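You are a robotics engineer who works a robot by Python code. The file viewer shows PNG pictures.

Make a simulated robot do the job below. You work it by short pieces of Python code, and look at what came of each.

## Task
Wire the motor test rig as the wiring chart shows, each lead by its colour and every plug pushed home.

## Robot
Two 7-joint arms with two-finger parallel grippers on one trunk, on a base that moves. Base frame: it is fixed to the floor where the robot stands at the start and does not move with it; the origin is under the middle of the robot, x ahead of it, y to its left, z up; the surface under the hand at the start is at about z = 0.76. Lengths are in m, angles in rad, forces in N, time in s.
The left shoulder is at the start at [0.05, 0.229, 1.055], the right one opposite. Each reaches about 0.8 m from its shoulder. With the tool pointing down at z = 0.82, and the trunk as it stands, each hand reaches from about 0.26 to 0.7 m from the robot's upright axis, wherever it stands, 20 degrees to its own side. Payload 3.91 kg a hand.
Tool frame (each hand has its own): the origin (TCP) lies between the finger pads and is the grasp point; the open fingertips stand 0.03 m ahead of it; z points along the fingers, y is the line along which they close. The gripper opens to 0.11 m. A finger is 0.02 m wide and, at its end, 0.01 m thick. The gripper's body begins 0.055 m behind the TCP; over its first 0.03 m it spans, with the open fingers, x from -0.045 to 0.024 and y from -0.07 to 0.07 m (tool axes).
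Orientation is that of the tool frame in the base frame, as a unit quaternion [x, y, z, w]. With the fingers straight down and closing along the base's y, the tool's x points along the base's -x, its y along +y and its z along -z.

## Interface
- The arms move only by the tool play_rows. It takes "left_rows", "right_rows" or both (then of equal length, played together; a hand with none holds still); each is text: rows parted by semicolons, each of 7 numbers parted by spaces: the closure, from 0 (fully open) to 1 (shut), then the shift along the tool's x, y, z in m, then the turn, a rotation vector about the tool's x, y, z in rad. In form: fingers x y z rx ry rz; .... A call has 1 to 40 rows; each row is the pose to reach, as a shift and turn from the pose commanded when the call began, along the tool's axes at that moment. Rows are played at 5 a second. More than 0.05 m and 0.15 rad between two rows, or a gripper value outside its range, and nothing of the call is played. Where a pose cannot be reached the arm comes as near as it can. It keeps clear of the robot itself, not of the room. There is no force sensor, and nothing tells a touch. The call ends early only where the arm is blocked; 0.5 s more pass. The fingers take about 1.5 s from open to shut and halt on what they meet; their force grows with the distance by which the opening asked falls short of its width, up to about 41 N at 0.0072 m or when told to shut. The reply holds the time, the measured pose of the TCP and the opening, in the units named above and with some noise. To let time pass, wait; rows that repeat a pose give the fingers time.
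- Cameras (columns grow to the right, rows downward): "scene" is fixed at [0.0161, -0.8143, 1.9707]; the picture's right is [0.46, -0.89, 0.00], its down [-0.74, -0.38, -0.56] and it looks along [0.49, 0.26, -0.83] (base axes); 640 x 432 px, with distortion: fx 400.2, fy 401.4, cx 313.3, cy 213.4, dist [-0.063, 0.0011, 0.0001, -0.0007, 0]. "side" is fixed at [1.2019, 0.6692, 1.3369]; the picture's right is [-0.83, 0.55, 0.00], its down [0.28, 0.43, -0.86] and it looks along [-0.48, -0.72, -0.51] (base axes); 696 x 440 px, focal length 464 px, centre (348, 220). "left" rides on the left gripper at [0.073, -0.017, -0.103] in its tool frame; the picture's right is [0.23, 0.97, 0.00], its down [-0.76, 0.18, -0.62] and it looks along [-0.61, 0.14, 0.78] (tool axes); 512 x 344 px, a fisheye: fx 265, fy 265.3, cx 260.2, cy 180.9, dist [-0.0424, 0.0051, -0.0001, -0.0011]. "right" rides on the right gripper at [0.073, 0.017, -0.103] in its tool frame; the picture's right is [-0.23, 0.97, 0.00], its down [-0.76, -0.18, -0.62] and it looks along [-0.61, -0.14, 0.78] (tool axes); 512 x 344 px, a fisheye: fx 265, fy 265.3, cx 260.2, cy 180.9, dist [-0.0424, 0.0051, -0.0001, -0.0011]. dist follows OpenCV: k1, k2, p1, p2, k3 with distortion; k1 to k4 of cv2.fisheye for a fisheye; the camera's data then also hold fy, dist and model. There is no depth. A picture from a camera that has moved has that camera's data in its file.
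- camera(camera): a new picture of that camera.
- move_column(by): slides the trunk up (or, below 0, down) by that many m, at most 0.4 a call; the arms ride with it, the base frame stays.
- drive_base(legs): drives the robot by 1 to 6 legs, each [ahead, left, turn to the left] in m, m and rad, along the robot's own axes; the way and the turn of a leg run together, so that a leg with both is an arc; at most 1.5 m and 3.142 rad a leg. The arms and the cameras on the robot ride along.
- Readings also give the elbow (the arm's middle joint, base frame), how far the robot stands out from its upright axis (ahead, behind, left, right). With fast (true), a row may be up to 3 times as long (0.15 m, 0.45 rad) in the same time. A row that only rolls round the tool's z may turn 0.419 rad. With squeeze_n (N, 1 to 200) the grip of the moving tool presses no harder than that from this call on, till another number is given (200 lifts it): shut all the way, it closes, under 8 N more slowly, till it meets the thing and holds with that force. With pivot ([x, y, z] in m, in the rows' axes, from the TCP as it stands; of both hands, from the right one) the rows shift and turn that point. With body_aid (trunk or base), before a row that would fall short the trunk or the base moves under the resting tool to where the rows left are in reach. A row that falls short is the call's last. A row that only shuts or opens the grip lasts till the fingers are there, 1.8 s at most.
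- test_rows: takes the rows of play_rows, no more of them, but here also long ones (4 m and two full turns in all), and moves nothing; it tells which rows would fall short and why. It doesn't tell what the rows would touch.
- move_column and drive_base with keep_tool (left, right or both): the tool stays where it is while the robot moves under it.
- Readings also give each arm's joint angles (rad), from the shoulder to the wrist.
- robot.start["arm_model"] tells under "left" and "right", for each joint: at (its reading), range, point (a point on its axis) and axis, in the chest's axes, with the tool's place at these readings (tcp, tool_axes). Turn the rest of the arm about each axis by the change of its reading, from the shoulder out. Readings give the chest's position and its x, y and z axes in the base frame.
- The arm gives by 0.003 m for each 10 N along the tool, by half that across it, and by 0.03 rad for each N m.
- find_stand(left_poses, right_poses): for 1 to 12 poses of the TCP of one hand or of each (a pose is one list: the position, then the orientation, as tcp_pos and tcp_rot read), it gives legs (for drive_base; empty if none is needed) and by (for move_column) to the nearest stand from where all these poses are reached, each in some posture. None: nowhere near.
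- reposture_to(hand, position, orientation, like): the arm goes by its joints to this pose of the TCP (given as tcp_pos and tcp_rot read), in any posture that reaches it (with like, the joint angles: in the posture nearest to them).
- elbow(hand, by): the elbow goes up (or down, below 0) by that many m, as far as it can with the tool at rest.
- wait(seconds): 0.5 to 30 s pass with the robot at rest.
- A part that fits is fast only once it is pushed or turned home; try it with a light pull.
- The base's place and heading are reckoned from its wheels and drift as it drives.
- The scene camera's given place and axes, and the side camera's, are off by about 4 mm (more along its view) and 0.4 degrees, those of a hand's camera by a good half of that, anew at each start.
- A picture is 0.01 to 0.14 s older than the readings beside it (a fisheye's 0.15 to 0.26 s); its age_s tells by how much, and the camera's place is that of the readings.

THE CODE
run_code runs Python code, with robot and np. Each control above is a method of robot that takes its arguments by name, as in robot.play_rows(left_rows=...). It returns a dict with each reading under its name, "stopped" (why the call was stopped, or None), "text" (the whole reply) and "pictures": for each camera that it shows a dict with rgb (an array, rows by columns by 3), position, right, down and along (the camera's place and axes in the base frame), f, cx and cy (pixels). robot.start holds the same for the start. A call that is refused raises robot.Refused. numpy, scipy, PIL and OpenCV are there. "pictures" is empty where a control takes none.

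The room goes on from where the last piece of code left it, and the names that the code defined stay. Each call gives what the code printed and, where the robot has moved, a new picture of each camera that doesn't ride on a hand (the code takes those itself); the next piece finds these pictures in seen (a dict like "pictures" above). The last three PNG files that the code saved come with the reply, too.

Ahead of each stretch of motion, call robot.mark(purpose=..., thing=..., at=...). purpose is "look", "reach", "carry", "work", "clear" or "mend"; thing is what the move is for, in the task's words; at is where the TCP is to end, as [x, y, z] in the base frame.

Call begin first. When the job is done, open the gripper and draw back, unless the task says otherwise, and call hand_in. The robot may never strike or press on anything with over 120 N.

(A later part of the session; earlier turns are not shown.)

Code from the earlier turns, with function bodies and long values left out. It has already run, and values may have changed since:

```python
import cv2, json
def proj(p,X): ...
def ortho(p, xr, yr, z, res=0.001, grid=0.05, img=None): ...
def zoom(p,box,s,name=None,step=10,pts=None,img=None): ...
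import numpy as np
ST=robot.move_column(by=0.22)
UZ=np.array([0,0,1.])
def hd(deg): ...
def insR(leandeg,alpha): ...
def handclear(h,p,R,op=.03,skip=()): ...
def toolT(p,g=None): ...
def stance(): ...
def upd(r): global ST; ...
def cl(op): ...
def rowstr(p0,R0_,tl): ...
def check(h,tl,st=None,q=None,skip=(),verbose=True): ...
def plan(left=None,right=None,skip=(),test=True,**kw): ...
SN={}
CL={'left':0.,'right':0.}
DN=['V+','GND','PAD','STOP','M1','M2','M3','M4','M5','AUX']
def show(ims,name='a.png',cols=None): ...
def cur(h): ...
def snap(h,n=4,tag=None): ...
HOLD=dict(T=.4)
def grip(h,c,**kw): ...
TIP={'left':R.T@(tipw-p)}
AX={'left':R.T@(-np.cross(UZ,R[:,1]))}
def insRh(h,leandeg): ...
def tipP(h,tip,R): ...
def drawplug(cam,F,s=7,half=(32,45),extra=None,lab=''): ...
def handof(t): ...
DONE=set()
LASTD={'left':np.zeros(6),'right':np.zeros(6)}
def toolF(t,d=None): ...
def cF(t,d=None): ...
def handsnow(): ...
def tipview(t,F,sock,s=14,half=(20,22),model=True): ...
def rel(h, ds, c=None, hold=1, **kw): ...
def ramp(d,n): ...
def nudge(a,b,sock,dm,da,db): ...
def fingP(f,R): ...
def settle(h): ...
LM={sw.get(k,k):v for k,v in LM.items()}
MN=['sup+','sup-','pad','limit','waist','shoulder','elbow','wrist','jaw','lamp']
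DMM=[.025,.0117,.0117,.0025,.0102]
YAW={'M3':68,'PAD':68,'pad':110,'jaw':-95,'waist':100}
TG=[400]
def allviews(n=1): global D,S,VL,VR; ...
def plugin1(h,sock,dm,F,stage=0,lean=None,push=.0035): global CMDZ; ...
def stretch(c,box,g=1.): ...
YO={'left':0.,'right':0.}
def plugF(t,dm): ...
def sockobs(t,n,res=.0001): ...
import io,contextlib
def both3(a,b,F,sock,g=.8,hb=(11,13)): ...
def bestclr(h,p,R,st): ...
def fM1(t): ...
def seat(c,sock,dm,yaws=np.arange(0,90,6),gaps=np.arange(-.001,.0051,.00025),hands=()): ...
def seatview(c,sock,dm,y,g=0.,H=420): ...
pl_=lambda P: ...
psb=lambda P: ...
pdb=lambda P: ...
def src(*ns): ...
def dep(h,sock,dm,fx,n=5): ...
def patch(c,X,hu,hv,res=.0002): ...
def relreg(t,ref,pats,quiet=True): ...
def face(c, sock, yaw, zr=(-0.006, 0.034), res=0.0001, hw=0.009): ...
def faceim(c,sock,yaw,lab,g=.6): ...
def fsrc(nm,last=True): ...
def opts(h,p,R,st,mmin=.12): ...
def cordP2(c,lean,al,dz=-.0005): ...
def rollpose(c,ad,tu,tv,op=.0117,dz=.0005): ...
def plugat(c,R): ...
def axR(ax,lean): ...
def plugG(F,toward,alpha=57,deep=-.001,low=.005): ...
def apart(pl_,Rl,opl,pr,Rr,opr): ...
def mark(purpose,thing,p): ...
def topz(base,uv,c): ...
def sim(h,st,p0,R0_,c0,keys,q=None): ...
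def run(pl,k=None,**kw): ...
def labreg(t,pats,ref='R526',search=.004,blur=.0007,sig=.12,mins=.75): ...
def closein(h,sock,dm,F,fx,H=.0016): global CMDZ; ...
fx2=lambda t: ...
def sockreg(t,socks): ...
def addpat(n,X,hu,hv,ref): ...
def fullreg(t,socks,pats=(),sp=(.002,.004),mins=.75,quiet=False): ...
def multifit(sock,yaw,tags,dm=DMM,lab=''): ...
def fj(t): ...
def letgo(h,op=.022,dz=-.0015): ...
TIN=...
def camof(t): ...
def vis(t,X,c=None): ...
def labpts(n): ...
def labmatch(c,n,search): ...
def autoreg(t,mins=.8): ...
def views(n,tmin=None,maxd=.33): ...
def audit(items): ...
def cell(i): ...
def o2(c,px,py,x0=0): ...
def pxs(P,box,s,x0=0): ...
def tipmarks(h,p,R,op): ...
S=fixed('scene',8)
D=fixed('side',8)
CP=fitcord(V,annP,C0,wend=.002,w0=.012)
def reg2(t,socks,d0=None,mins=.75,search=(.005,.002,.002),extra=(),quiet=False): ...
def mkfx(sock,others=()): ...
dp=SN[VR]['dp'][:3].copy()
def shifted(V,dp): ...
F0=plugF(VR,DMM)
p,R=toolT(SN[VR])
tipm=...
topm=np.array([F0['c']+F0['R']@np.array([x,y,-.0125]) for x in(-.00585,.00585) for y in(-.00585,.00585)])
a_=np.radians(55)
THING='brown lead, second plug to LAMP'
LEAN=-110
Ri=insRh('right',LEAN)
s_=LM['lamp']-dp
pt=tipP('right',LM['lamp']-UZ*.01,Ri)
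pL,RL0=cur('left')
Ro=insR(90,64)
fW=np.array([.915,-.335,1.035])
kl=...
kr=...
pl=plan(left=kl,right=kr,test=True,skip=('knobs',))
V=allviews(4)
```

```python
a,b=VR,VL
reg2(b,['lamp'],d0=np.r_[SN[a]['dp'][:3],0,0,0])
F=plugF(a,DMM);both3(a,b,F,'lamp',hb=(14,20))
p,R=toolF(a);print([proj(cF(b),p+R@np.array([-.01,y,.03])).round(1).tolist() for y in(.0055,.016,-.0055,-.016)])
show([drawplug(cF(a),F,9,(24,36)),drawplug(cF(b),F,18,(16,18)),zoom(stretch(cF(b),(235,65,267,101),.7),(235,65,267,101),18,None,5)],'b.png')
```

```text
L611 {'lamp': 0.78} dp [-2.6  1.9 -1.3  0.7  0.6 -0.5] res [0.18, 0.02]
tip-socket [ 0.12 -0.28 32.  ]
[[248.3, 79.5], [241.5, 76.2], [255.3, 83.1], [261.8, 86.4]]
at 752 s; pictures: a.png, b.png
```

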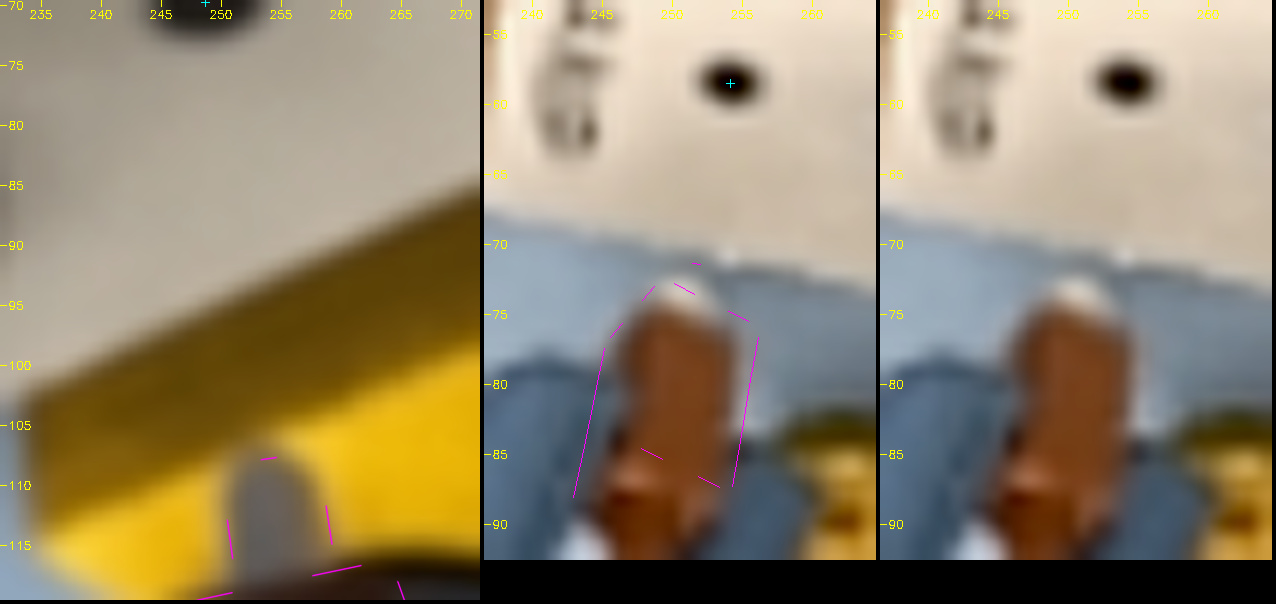

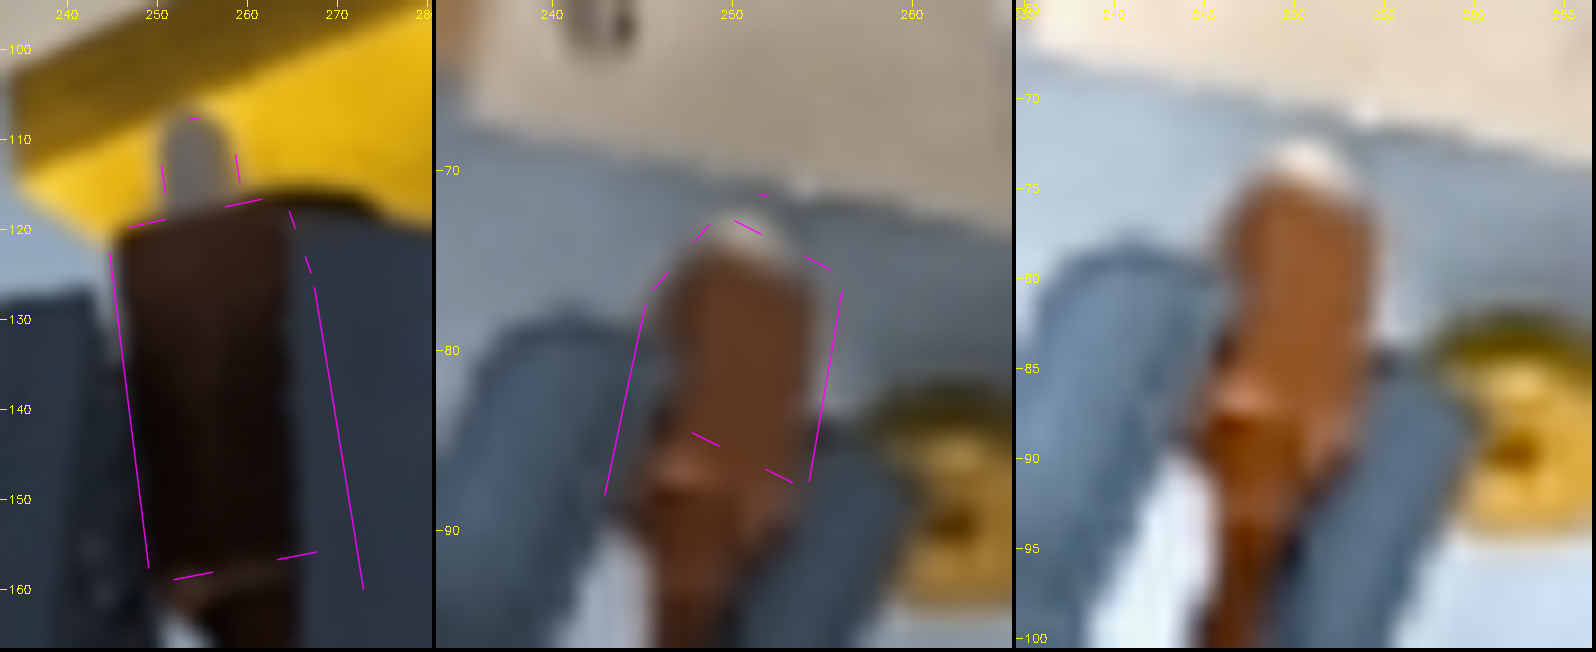

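```python
F=nudge(a,b,'lamp',DMM,np.array([-.1,0]),np.array([-.4,.9]));e=F['tip']-LM['lamp']
rel('right',ramp(-e+UZ*.004,5),hold=2)
V=allviews(6);SN[VR]['hands']=SN[VL]['hands']=[handof(VL),handof(VR)];a0,b0=a,b;a,b=VR,VL
reg2(a,['lamp'],d0=SN[a0]['dp'],search=(.002,.002));reg2(b,[],d0=SN[b0]['dp'],search=(.002,.002))
F=plugF(a,DMM);both3(a,b,F,'lamp',hb=(12,15))
print(check('right',[(*cur('right'),1)],verbose=False)['arm'])
```

```text
shift [-0.38 -1.15  0.72] [array([-0.21,  0.12]), array([-0.08, -0.06])] tip-socket [-0.27 -1.43 32.72]
right moved [  1.3   2.5 -29.9] asked [  0.3   1.4 -28.7] op 0.0105 t 753.8
R612 {'elbow': 0.84, 'wrist': 0.77, 'jaw': 0.84, 'M1': 0.87, 'M2': 0.96, 'M3': 0.94, 'M4': 0.93, 'M5': 0.81, 'AUX': 0.87} dp [-2.3  1.7 -0.2  0.5 -0.6 -4.8] res [0.52, 0.74, 0.08, 1.08, 0.11, 0.39, 0.6, 0.47, 0.24, 0.06]
L612 {} dp [-2.6  1.9 -1.3  0.7  0.6 -0.5] res []
tip-socket [0.97 0.12 3.1 ]
0.08911002659260583
at 754 s; pictures: scene, side, a.png
```

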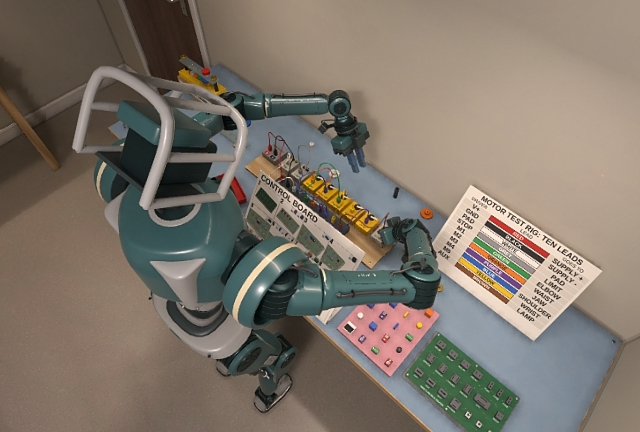

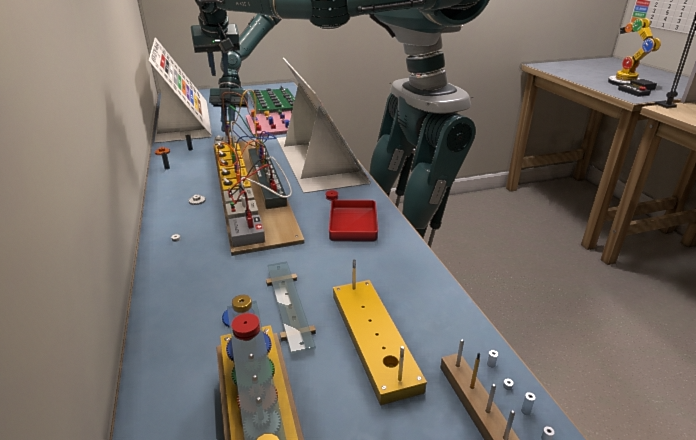

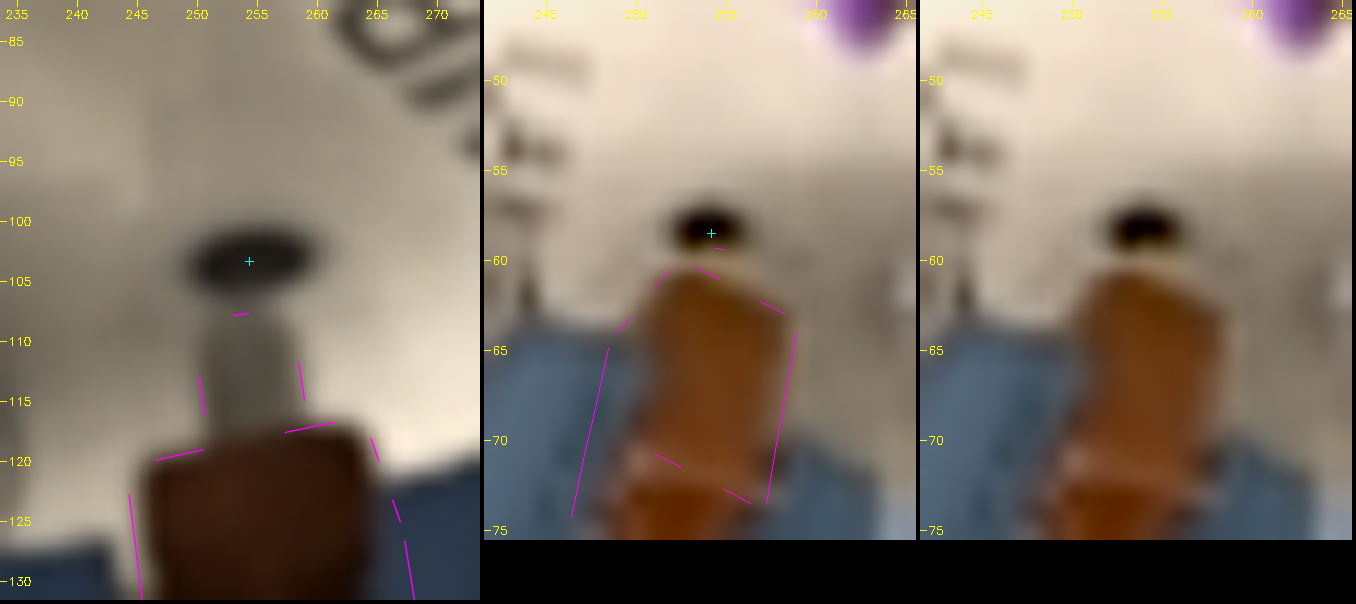

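```python
LASTD['right']=SN[a]['dp'].copy();HL=(a,b)
def fx(t):
    reg2(t,[],d0=SN[HL[0]]['dp'],search=(.002,.002))
e=F['tip']-LM['lamp'];lat=-e*[1,1,0]*.9;mark('work',THING,cur('right')[0]-UZ*(e[2]+.0102))
rel('right',[lat*.8-UZ*.0006,lat-UZ*(e[2]-.0008),lat-UZ*(e[2]+.001),lat-UZ*(e[2]+.0033),lat-UZ*(e[2]+.0055)],hold=2);CMDZ=-.0055
t,F,e=dep('right','lamp',DMM,fx);im=tipview(t,F,'lamp',9,(22,25))
if e[2]<-.0021 and np.hypot(*e[:2])<.0016:
    a,F,ok=plugin1('right','lamp',DMM,F,stage=1,fix=fx,push=.0052);print(ok)
    show([im]+[faceim(cF(t_),'lamp',-110,t_) for t_ in ['R%d'%i for i in range(int(t[1:])+1,TG[0]+1)]]+[zoom(SN[a],(130,0,400,220),2.7,None,50)],'b.png')
else: show([im])
```

```text
right moved [ 0.7  0.3 -5.6] asked [-0.9 -0.1 -8.6] op 0.0105 t 755.3
R613 tip [ 0.62  1.36 -3.35] cmd -5.5 force ~7 N
right moved [-0.7 -0.6 -7.2] asked [ -0.3  -0.7 -12. ] op 0.0105 t 756.6
R614 {'wrist': 0.85, 'jaw': 0.89, 'AUX': 0.91} dp [-2.7  3.  -1.1  1.5 -1.   0.3] res [0.33, 0.12, 0.1]
home tip-socket mm [  0.87   1.69 -10.36] ax [ 0.01   0.018 -1.   ]
right moved [0.  0.3 0.2] asked [0.  0.  8.9] op 0.0105 t 757.7
R615 {'wrist': 0.82, 'jaw': 0.88, 'M4': 0.93, 'AUX': 0.93} dp [-2.4  3.2 -1.1  1.1 -0.6  2.8] res [0.25, 0.1, 0.24, 0.24]
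pulled tip-socket mm [  1.     1.83 -10.3 ] ax [ 0.007  0.01  -1.   ]
HOLDS
True
at 758 s; pictures: scene, side, a.png, b.png
```

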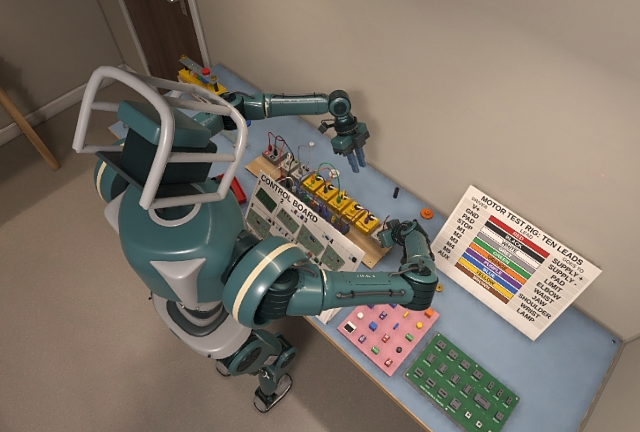

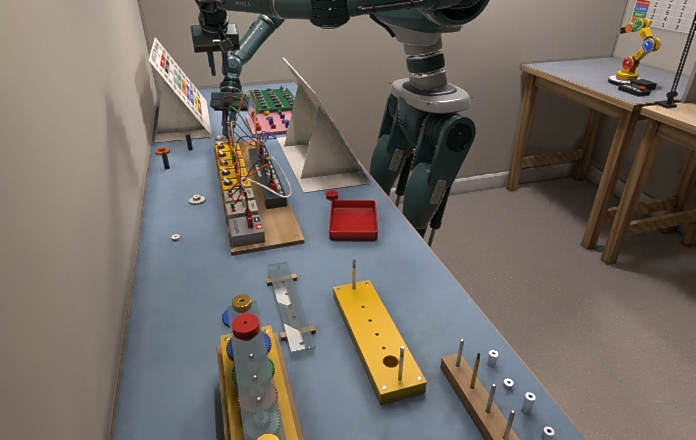

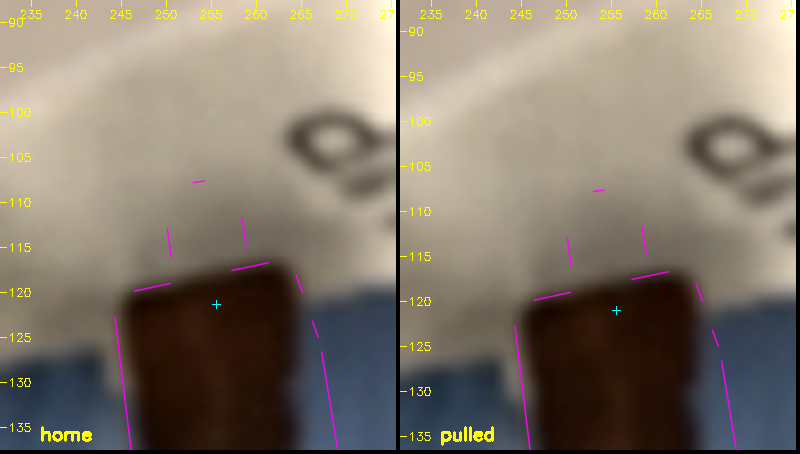

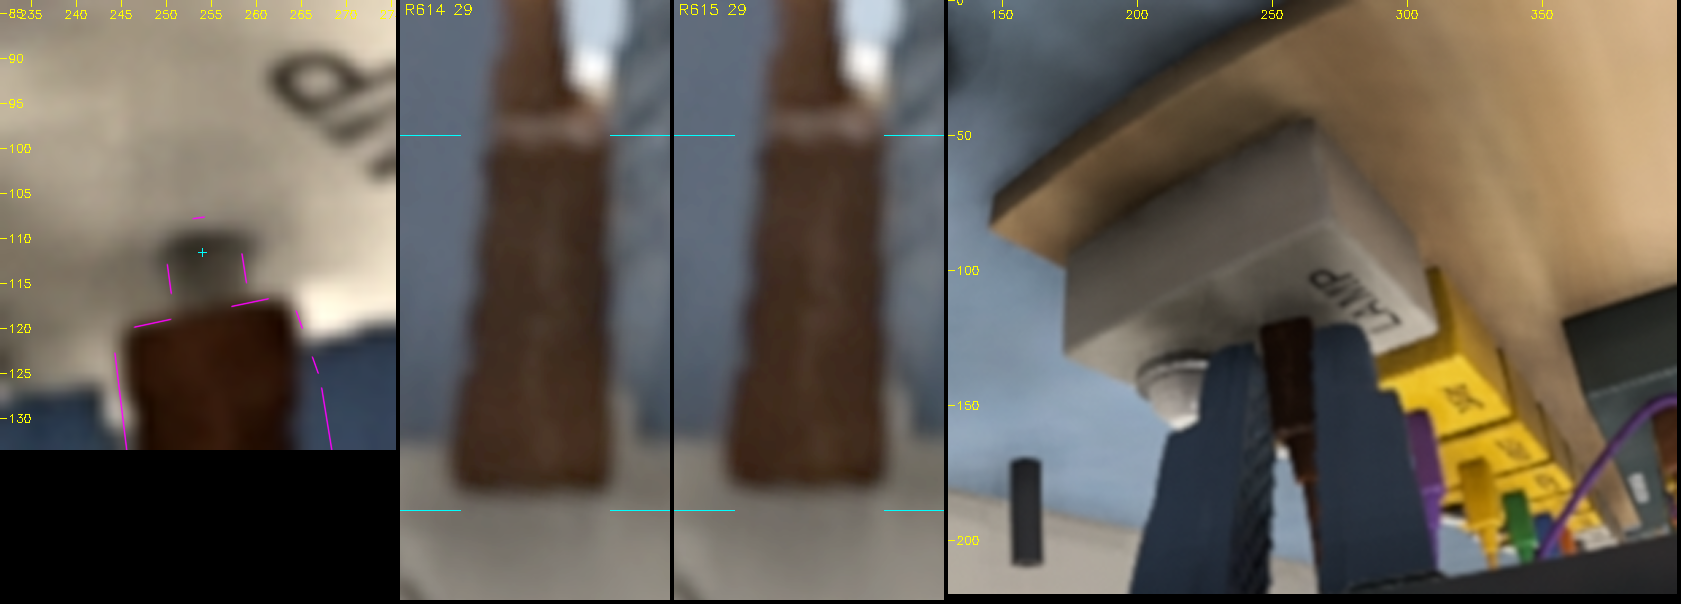

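```python
for t_ in('R611','R612'):
    with contextlib.redirect_stdout(io.StringIO()) as o: o_=sockobs(t_,'lamp')
    print(o.getvalue())
addpat('LAa',(.8935,-.4725,.8022),.006,.0085,'R611');addpat('LAb',(.8935,-.4565,.8022),.006,.0085,'R611')
for t_ in('R612','R613','R614','R615'):
    fullreg(t_,['lamp'] if t_=='R612' else [],pats=['LAa','LAb'],sp=(.004,.004));print(t_,((plugF(t_,DMM)['tip']-LM['lamp'])*1e3).round(2))
show([ortho(cF(t_),(.875,.955),(-.50,-.435),.8022,.00015,.01) for t_ in('R611','R612','R615')]+[faceim(cF('R615'),'lamp',-110,'lamp')],'a.png')
```

```text
R611 lamp socket off mm [0.   0.07]

R612 lamp socket off mm [-0.03  0.02]

R612 lamp socket off mm [-0.03  0.02] | LAa 0.91 | LAb 0.91 | R612 [-2.5  1.2  0.2  0.1  0.2 -2.9] [[-0.05, 0.0], [0.15, -0.03], [-0.11, 0.03]] | 
R612 [ 0.69 -0.43  3.52]
LAa 0.86 | LAb 0.84 | R613 [-3.3  3.1 -1.8  1.   0.1 -2.6] [[0.11, -0.08], [-0.12, 0.08]] | 
R613 [ 0.72  1.97 -4.06]
LAa 0.66 | LAb 0.33 | 
R614 [  0.87   1.69 -10.36]
LAa 0.68 | LAb 0.33 | 
R615 [  1.     1.83 -10.3 ]
at 758 s; pictures: a.png
```

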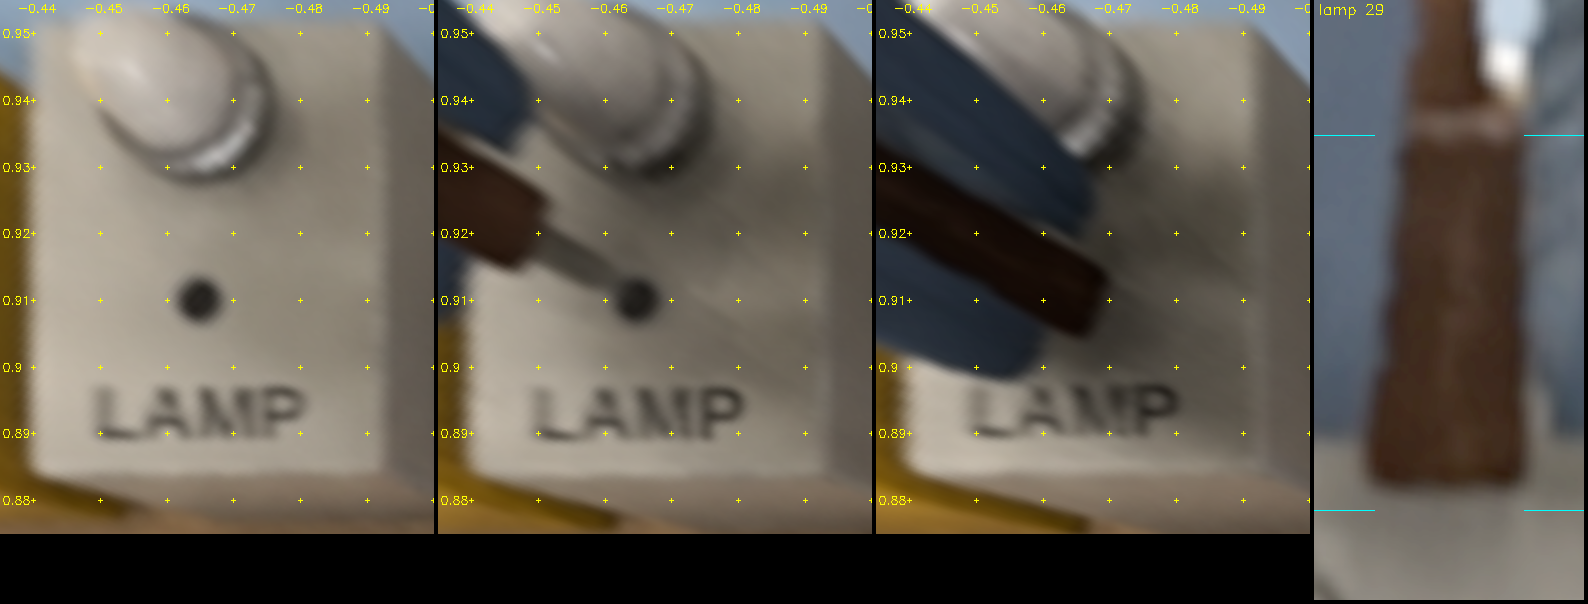

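```python
_patch0=patch
def patch(c,X,hu,hv,res=.0002):
    m=.004;A=np.log(ortho(c,(X[0]-hu-m,X[0]+hu+m),(X[1]-hv-m,X[1]+hv+m),X[2],res,0).astype(np.float32).mean(2)+5);A=A-cv2.GaussianBlur(A,(0,0),.0018/res);k=int(round(m/res));return np.ascontiguousarray(A[k:-k,k:-k])
addpat('LAa',(.8935,-.474,.8022),.005,.008,'R612');addpat('LAb',(.8925,-.459,.8022),.004,.008,'R612')
for t_ in('R613','R614','R615'):
    fullreg(t_,[],pats=['LAa','LAb'],sp=(.004,.004),mins=.6);e=(plugF(t_,DMM)['tip']-LM['lamp'])*1e3;print(t_,e.round(2),'on axis %.2f'%(e[2]-(e@hd(-110))*np.tan(np.radians(29))))
show([ortho(cF(t_),(.875,.955),(-.50,-.435),.8022,.00015,.01) for t_ in('R612','R615')]+[faceim(cF(t_),'lamp',-110,t_) for t_ in('R614','R615')],'a.png')
```

```text
LAa 0.98 | LAb 0.99 | R613 [-3.7  1.7 -0.8  0.4  0.2 -0.7] [[0.03, -0.03], [-0.03, 0.03]] | 
R613 [ 0.24  0.54 -3.08] on axis -2.75
LAa 0.96 | LAb 0.94 | R614 [-3.2  2.  -0.6  0.4  0.1 -0.8] [[0.04, -0.03], [-0.04, 0.03]] | 
R614 [ 0.32  0.69 -9.9 ] on axis -9.48
LAa 0.96 | LAb 0.94 | R615 [-3.1  2.2 -0.7  0.4  0.1 -0.8] [[0.04, -0.03], [-0.04, 0.03]] | 
R615 [ 0.34  0.8  -9.95] on axis -9.47
at 758 s; pictures: a.png
```

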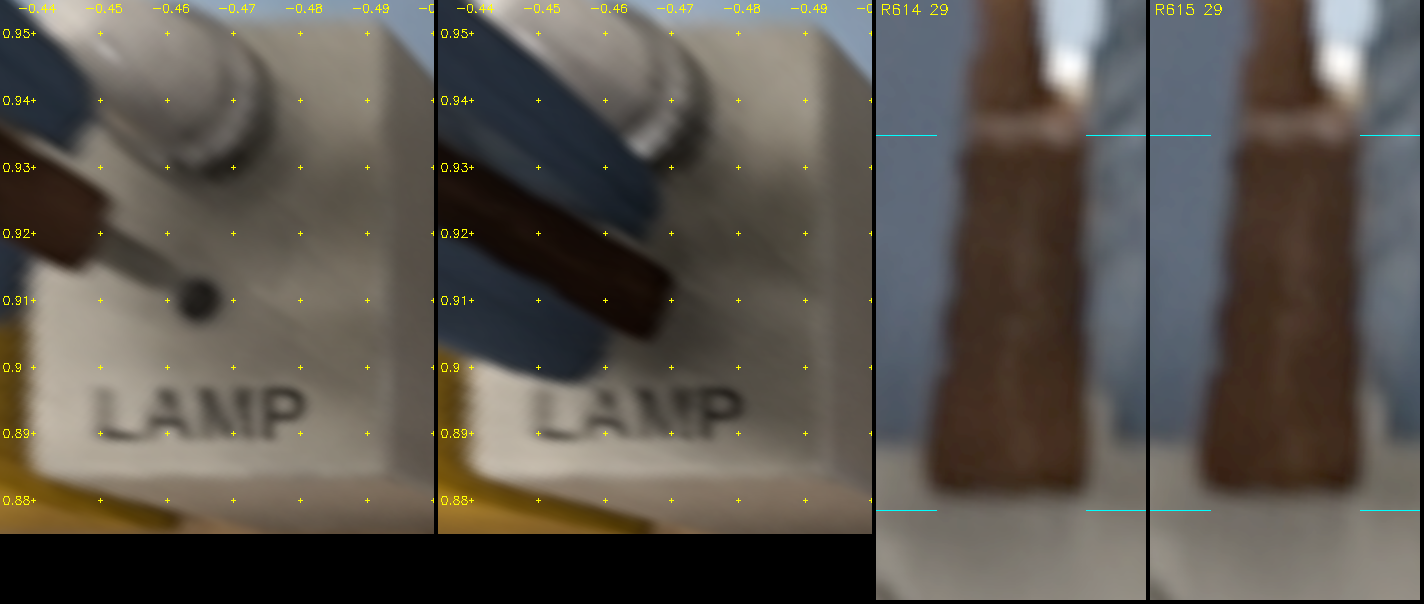

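```python
def fx(t):
    SN[t]['dp']=SN['R615']['dp'].copy();fullreg(t,[],pats=['LAa','LAb'],sp=(.004,.004),mins=.6,quiet=True)
mark('work',THING,cur('right')[0]);dz=-.021-CMDZ
rel('right',ramp([0,0,dz],4),hold=2);CMDZ+=dz
t,F,e=dep('right','lamp',DMM,fx);e=e*1e3;print('on axis %.2f'%(e[2]-(e@hd(-110))*np.tan(np.radians(29))))
show([faceim(cF(t_),'lamp',-110,t_) for t_ in('R615',t)]+[zoom(SN[t],(130,0,400,220),2.7,None,50)],'a.png')
```

```text
right moved [ 0.1 -0.5 -0.2] asked [  0.    0.  -12.3] op 0.0105 t 759.2
R616 tip [ 0.33  0.74 -9.91] cmd -21.0 force ~37 N
on axis -9.46
at 759 s; pictures: scene, side, a.png
```

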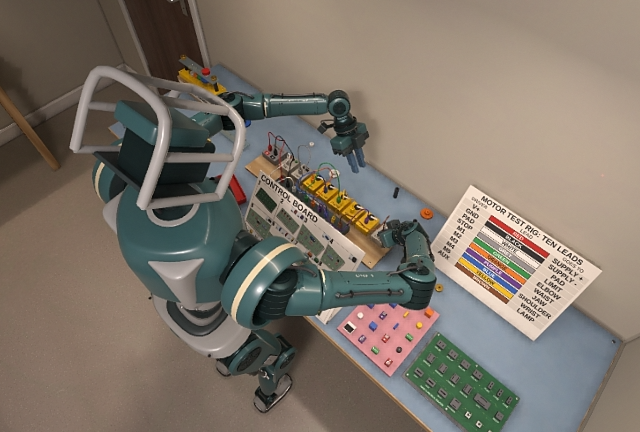

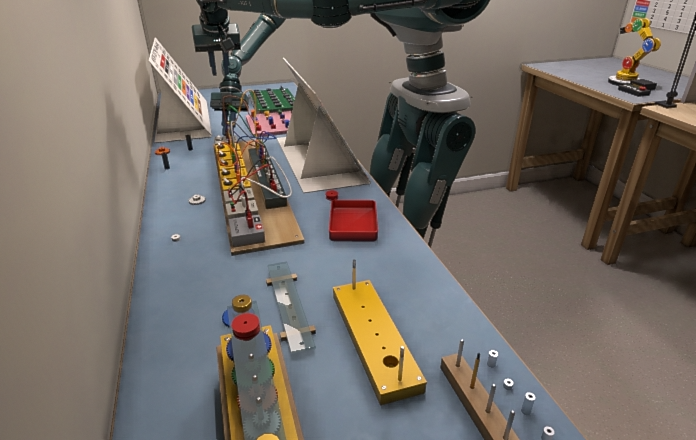

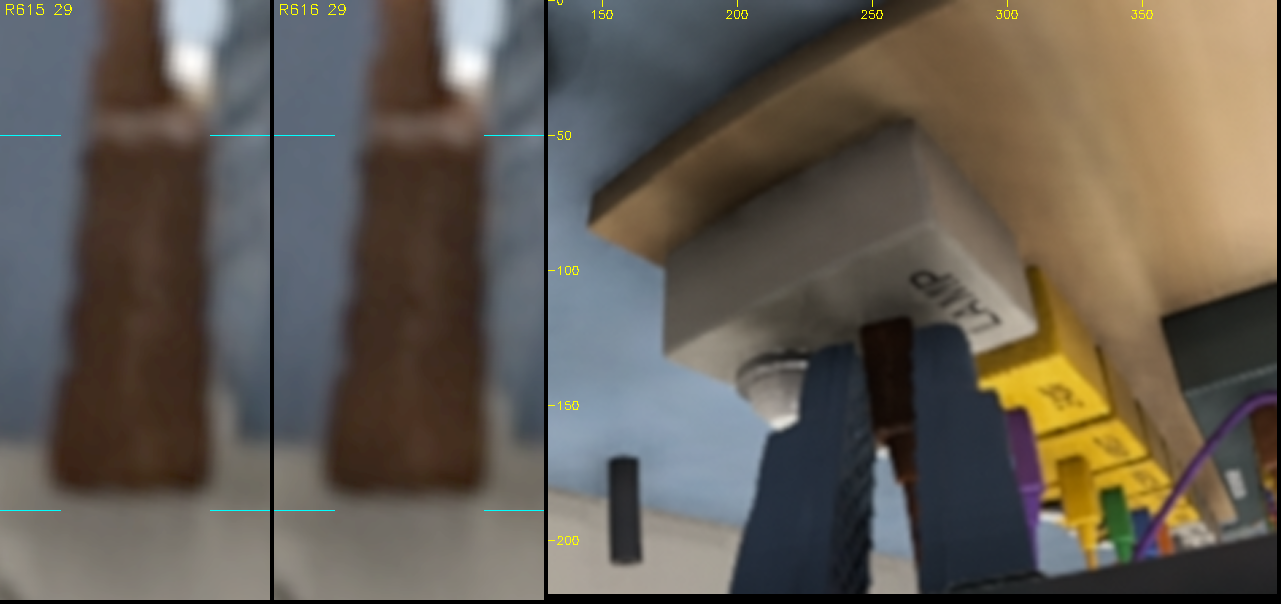

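```python
DONE.add('lamp');YAW['lamp']=-110;TIN['lamp']=ST['clock']
p,R=cur('right');mark('clear','brown lead, LAMP plug',p-R[:,2]*.12)
up=-.0108-CMDZ;ds=ramp([0,0,up],3)
rows=[(p+d,R,1.0) for d in ds]+[(p+ds[-1],R,cl(.013))]+[(p+ds[-1],R,cl(.018))]*3
r=upd(robot.play_rows(right_rows=rowstr(p,R,rows)));CL['right']=cl(.018);print(r['right_opening'],r['stopped'])
t=snap('right',6,'RLAMP');SN['RLAMP']['hands']=handsnow();fx('RLAMP')
show([faceim(cF('RLAMP'),'lamp',-110,'lamp'),zoom(SN['RLAMP'],(130,0,450,230),2.6,None,50)],'a.png')
import glob
print(len(glob.glob('pics/*')),sorted(glob.glob('pics/*'))[-5:])
print({n:LM[n].round(3).tolist() for n in MN+DN})
```

```text
0.0183 None
9766 ['pics/997_right.png', 'pics/998_right.json', 'pics/998_right.png', 'pics/999_right.json', 'pics/999_right.png']
{'sup+': [0.91, 0.094, 0.802], 'sup-': [0.91, 0.062, 0.802], 'pad': [0.91, -0.007, 0.802], 'limit': [0.91, -0.075, 0.802], 'waist': [0.91, -0.139, 0.802], 'shoulder': [0.91, -0.203, 0.802], 'elbow': [0.91, -0.267, 0.802], 'wrist': [0.91, -0.331, 0.802], 'jaw': [0.91, -0.395, 0.802], 'lamp': [0.91, -0.465, 0.802], 'V+': [0.834, -0.053, 0.802], 'GND': [0.834, -0.085, 0.802], 'PAD': [0.834, -0.117, 0.802], 'STOP': [0.834, -0.149, 0.802], 'M1': [0.834, -0.181, 0.802], 'M2': [0.834, -0.213, 0.802], 'M3': [0.834, -0.245, 0.802], 'M4': [0.834, -0.277, 0.802], 'M5': [0.834, -0.309, 0.802], 'AUX': [0.834, -0.341, 0.802]}
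at 761 s; pictures: scene, side, a.png
```

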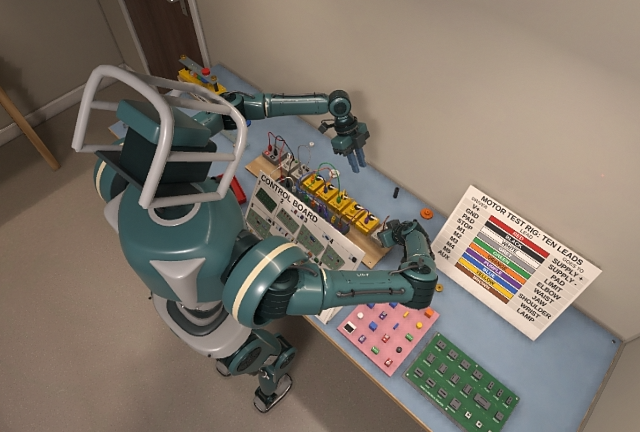

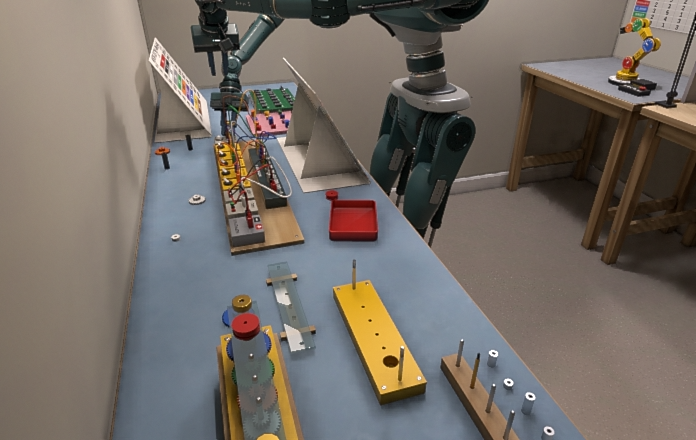

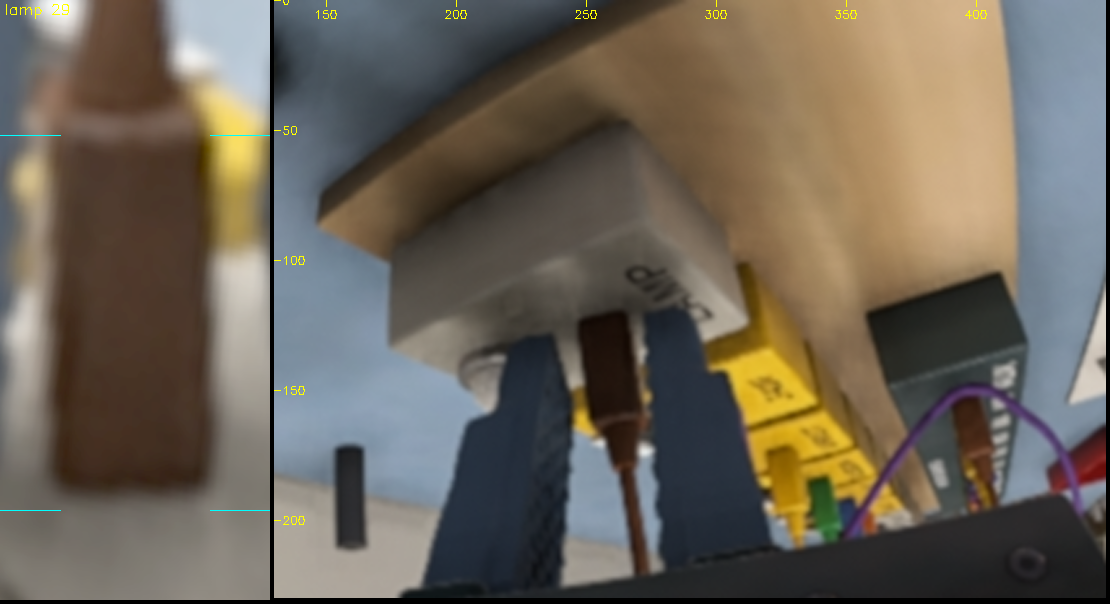

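```python
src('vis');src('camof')
ALL=[t for t in SN if 'clock' in SN[t] and SN[t].get('h') in('left','right') and 'gi' in SN[t]]
for n in MN+DN:
    try: print(n,'TIN %.0f'%TIN[n],[(round(l[0],2),l[1],int(l[2]),int(l[3])) for l in views(n,tmin=max(TIN[n]+1,690),maxd=.6)[:6]])
    except Exception as ex: print(n,ex)
```

```text
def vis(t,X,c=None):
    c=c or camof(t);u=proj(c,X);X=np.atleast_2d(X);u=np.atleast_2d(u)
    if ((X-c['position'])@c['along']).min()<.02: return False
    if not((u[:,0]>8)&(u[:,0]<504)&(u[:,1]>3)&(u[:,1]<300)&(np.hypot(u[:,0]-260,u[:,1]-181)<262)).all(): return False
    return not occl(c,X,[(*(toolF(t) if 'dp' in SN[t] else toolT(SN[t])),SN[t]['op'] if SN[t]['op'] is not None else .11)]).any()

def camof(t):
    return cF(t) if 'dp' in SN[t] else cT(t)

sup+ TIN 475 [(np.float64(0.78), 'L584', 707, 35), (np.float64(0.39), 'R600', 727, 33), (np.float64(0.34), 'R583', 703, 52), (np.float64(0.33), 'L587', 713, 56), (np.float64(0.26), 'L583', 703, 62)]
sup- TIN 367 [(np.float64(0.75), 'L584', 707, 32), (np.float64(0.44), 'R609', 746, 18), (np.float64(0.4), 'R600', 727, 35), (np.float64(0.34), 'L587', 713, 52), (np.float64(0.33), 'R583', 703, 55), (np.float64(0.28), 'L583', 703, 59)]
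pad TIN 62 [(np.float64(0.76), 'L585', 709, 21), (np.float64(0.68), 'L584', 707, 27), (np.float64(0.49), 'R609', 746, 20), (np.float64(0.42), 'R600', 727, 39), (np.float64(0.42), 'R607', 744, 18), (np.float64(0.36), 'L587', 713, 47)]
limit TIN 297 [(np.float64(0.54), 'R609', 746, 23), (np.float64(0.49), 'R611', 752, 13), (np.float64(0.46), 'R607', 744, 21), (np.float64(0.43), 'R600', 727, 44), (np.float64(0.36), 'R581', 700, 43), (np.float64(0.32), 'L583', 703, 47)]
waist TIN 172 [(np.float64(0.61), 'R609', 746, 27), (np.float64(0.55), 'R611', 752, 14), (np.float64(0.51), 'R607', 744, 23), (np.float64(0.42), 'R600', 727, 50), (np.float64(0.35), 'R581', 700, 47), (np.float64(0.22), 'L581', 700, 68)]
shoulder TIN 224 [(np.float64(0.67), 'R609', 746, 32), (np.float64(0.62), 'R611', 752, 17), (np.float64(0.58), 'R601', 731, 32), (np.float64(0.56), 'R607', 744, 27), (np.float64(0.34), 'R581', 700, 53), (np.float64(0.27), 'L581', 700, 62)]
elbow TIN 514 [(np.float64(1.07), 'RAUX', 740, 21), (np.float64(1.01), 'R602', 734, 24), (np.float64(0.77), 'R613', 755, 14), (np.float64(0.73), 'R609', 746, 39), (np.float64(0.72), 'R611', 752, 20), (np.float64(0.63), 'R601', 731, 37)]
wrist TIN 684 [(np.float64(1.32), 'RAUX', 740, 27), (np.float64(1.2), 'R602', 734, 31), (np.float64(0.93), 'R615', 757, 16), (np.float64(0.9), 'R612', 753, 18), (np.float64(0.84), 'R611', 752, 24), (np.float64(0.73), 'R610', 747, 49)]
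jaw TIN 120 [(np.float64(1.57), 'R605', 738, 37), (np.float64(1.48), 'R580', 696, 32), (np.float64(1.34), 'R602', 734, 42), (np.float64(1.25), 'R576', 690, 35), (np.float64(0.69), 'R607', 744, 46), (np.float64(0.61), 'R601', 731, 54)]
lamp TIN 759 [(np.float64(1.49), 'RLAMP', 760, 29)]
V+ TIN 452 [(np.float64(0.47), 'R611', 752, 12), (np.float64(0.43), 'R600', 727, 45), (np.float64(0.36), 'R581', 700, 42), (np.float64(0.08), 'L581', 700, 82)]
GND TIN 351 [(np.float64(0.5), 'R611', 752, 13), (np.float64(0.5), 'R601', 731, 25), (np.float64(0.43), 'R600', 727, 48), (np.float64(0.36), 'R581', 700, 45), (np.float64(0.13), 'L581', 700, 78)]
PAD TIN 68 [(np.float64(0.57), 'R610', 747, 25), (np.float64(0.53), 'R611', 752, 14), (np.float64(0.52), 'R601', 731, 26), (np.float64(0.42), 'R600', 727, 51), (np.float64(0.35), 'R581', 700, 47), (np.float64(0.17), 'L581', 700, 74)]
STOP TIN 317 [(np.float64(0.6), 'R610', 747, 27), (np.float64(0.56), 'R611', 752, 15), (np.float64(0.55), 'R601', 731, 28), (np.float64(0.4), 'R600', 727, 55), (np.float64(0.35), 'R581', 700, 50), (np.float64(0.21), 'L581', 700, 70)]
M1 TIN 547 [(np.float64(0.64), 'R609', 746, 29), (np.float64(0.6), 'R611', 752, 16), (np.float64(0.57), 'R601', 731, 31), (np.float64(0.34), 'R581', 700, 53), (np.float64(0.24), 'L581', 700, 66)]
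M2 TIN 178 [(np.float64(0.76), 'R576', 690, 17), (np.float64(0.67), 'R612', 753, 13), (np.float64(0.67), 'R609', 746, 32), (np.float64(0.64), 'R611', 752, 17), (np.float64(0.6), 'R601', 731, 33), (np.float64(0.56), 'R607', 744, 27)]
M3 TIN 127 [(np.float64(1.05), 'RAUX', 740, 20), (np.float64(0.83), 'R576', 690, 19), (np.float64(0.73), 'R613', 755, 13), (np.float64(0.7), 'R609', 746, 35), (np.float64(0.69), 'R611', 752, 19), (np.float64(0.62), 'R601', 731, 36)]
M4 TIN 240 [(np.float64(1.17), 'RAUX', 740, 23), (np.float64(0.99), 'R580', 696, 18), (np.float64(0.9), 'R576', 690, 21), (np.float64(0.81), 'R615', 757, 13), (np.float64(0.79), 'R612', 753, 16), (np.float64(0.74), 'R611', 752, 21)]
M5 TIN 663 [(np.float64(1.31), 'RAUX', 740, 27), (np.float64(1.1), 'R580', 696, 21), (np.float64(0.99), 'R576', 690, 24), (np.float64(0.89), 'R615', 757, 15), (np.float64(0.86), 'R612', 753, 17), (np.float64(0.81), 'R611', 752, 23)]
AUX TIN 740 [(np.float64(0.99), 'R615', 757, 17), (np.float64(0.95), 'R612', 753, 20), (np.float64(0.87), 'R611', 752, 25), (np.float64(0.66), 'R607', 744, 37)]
at 761 s; pictures: none, as the robot has not moved
```

```python
for t in('L584','L585','R609','R600','R601','R607','R611','R610'):
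    SN[t].setdefault('hands',[])
    d0=SN[t].get('dp',np.zeros(6))
    if t in('R609','R607','R610'): d0=np.r_[-.0028,.0015,.0005,0,0,0]
    try: reg2(t,[],d0=d0,mins=.7)
    except Exception as ex: print(t,repr(ex))
def fi(items): return [faceim(cF(t),s,YAW[s],s+' '+t) for s,t in items]
show(fi([('sup+','L584'),('sup-','L584'),('pad','L584'),('pad','L585'),('limit','R600'),('waist','R600'),('waist','R609')]),'a.png')
show(fi([('shoulder','R601'),('shoulder','R609'),('elbow','R602'),('elbow','R601'),('wrist','RAUX'),('jaw','R602'),('AUX','R611')]),'b.png')
show([zoom(SN['L584'],(400,100,512,280),4,None,20,[proj(cF('L584'),LM[n]) for n in('sup+','sup-','pad')]),zoom(SN['R600'],(130,0,270,130),5,None,20)],'c.png')
```

```text
L584 {'sup+': 0.8, 'sup-': 0.87} dp [ 0.   2.6 -1.4  0.2  0.2  0.2] res [0.14, 0.08]
L585 {} dp [0. 0. 0. 0. 0. 0.] res []
R609 {'elbow': 0.82} dp [-0.8 -0.6 -0.6 -0.1  0.1  0.1] res [0.01]
R600 {'PAD': 0.73} dp [-0.6  1.4  1.   0.5  0.1  0.1] res [0.05]
R601 {'elbow': 0.82, 'M3': 0.71} dp [-0.6  1.2 -0.9  0.2  0.5 -0.3] res [0.12, 0.23]
R607 {'shoulder': 0.76, 'wrist': 0.71, 'jaw': 0.79} dp [-2.8  1.4  0.5 -0.8  0.4 -2.5] res [0.39, 0.15, 0.16]
R611 {'wrist': 0.79, 'jaw': 0.77, 'lamp': 0.8, 'M3': 0.73, 'AUX': 0.74} dp [-1.9  3.  -0.8  2.7  1.2 -3.8] res [0.16, 0.08, 0.12, 0.64, 0.13]
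R610 {'elbow': 0.81} dp [-0.9 -0.5 -0.5 -0.1  0.1  0.1] res [0.01]
at 761 s; pictures: a.png, b.png, c.png
```

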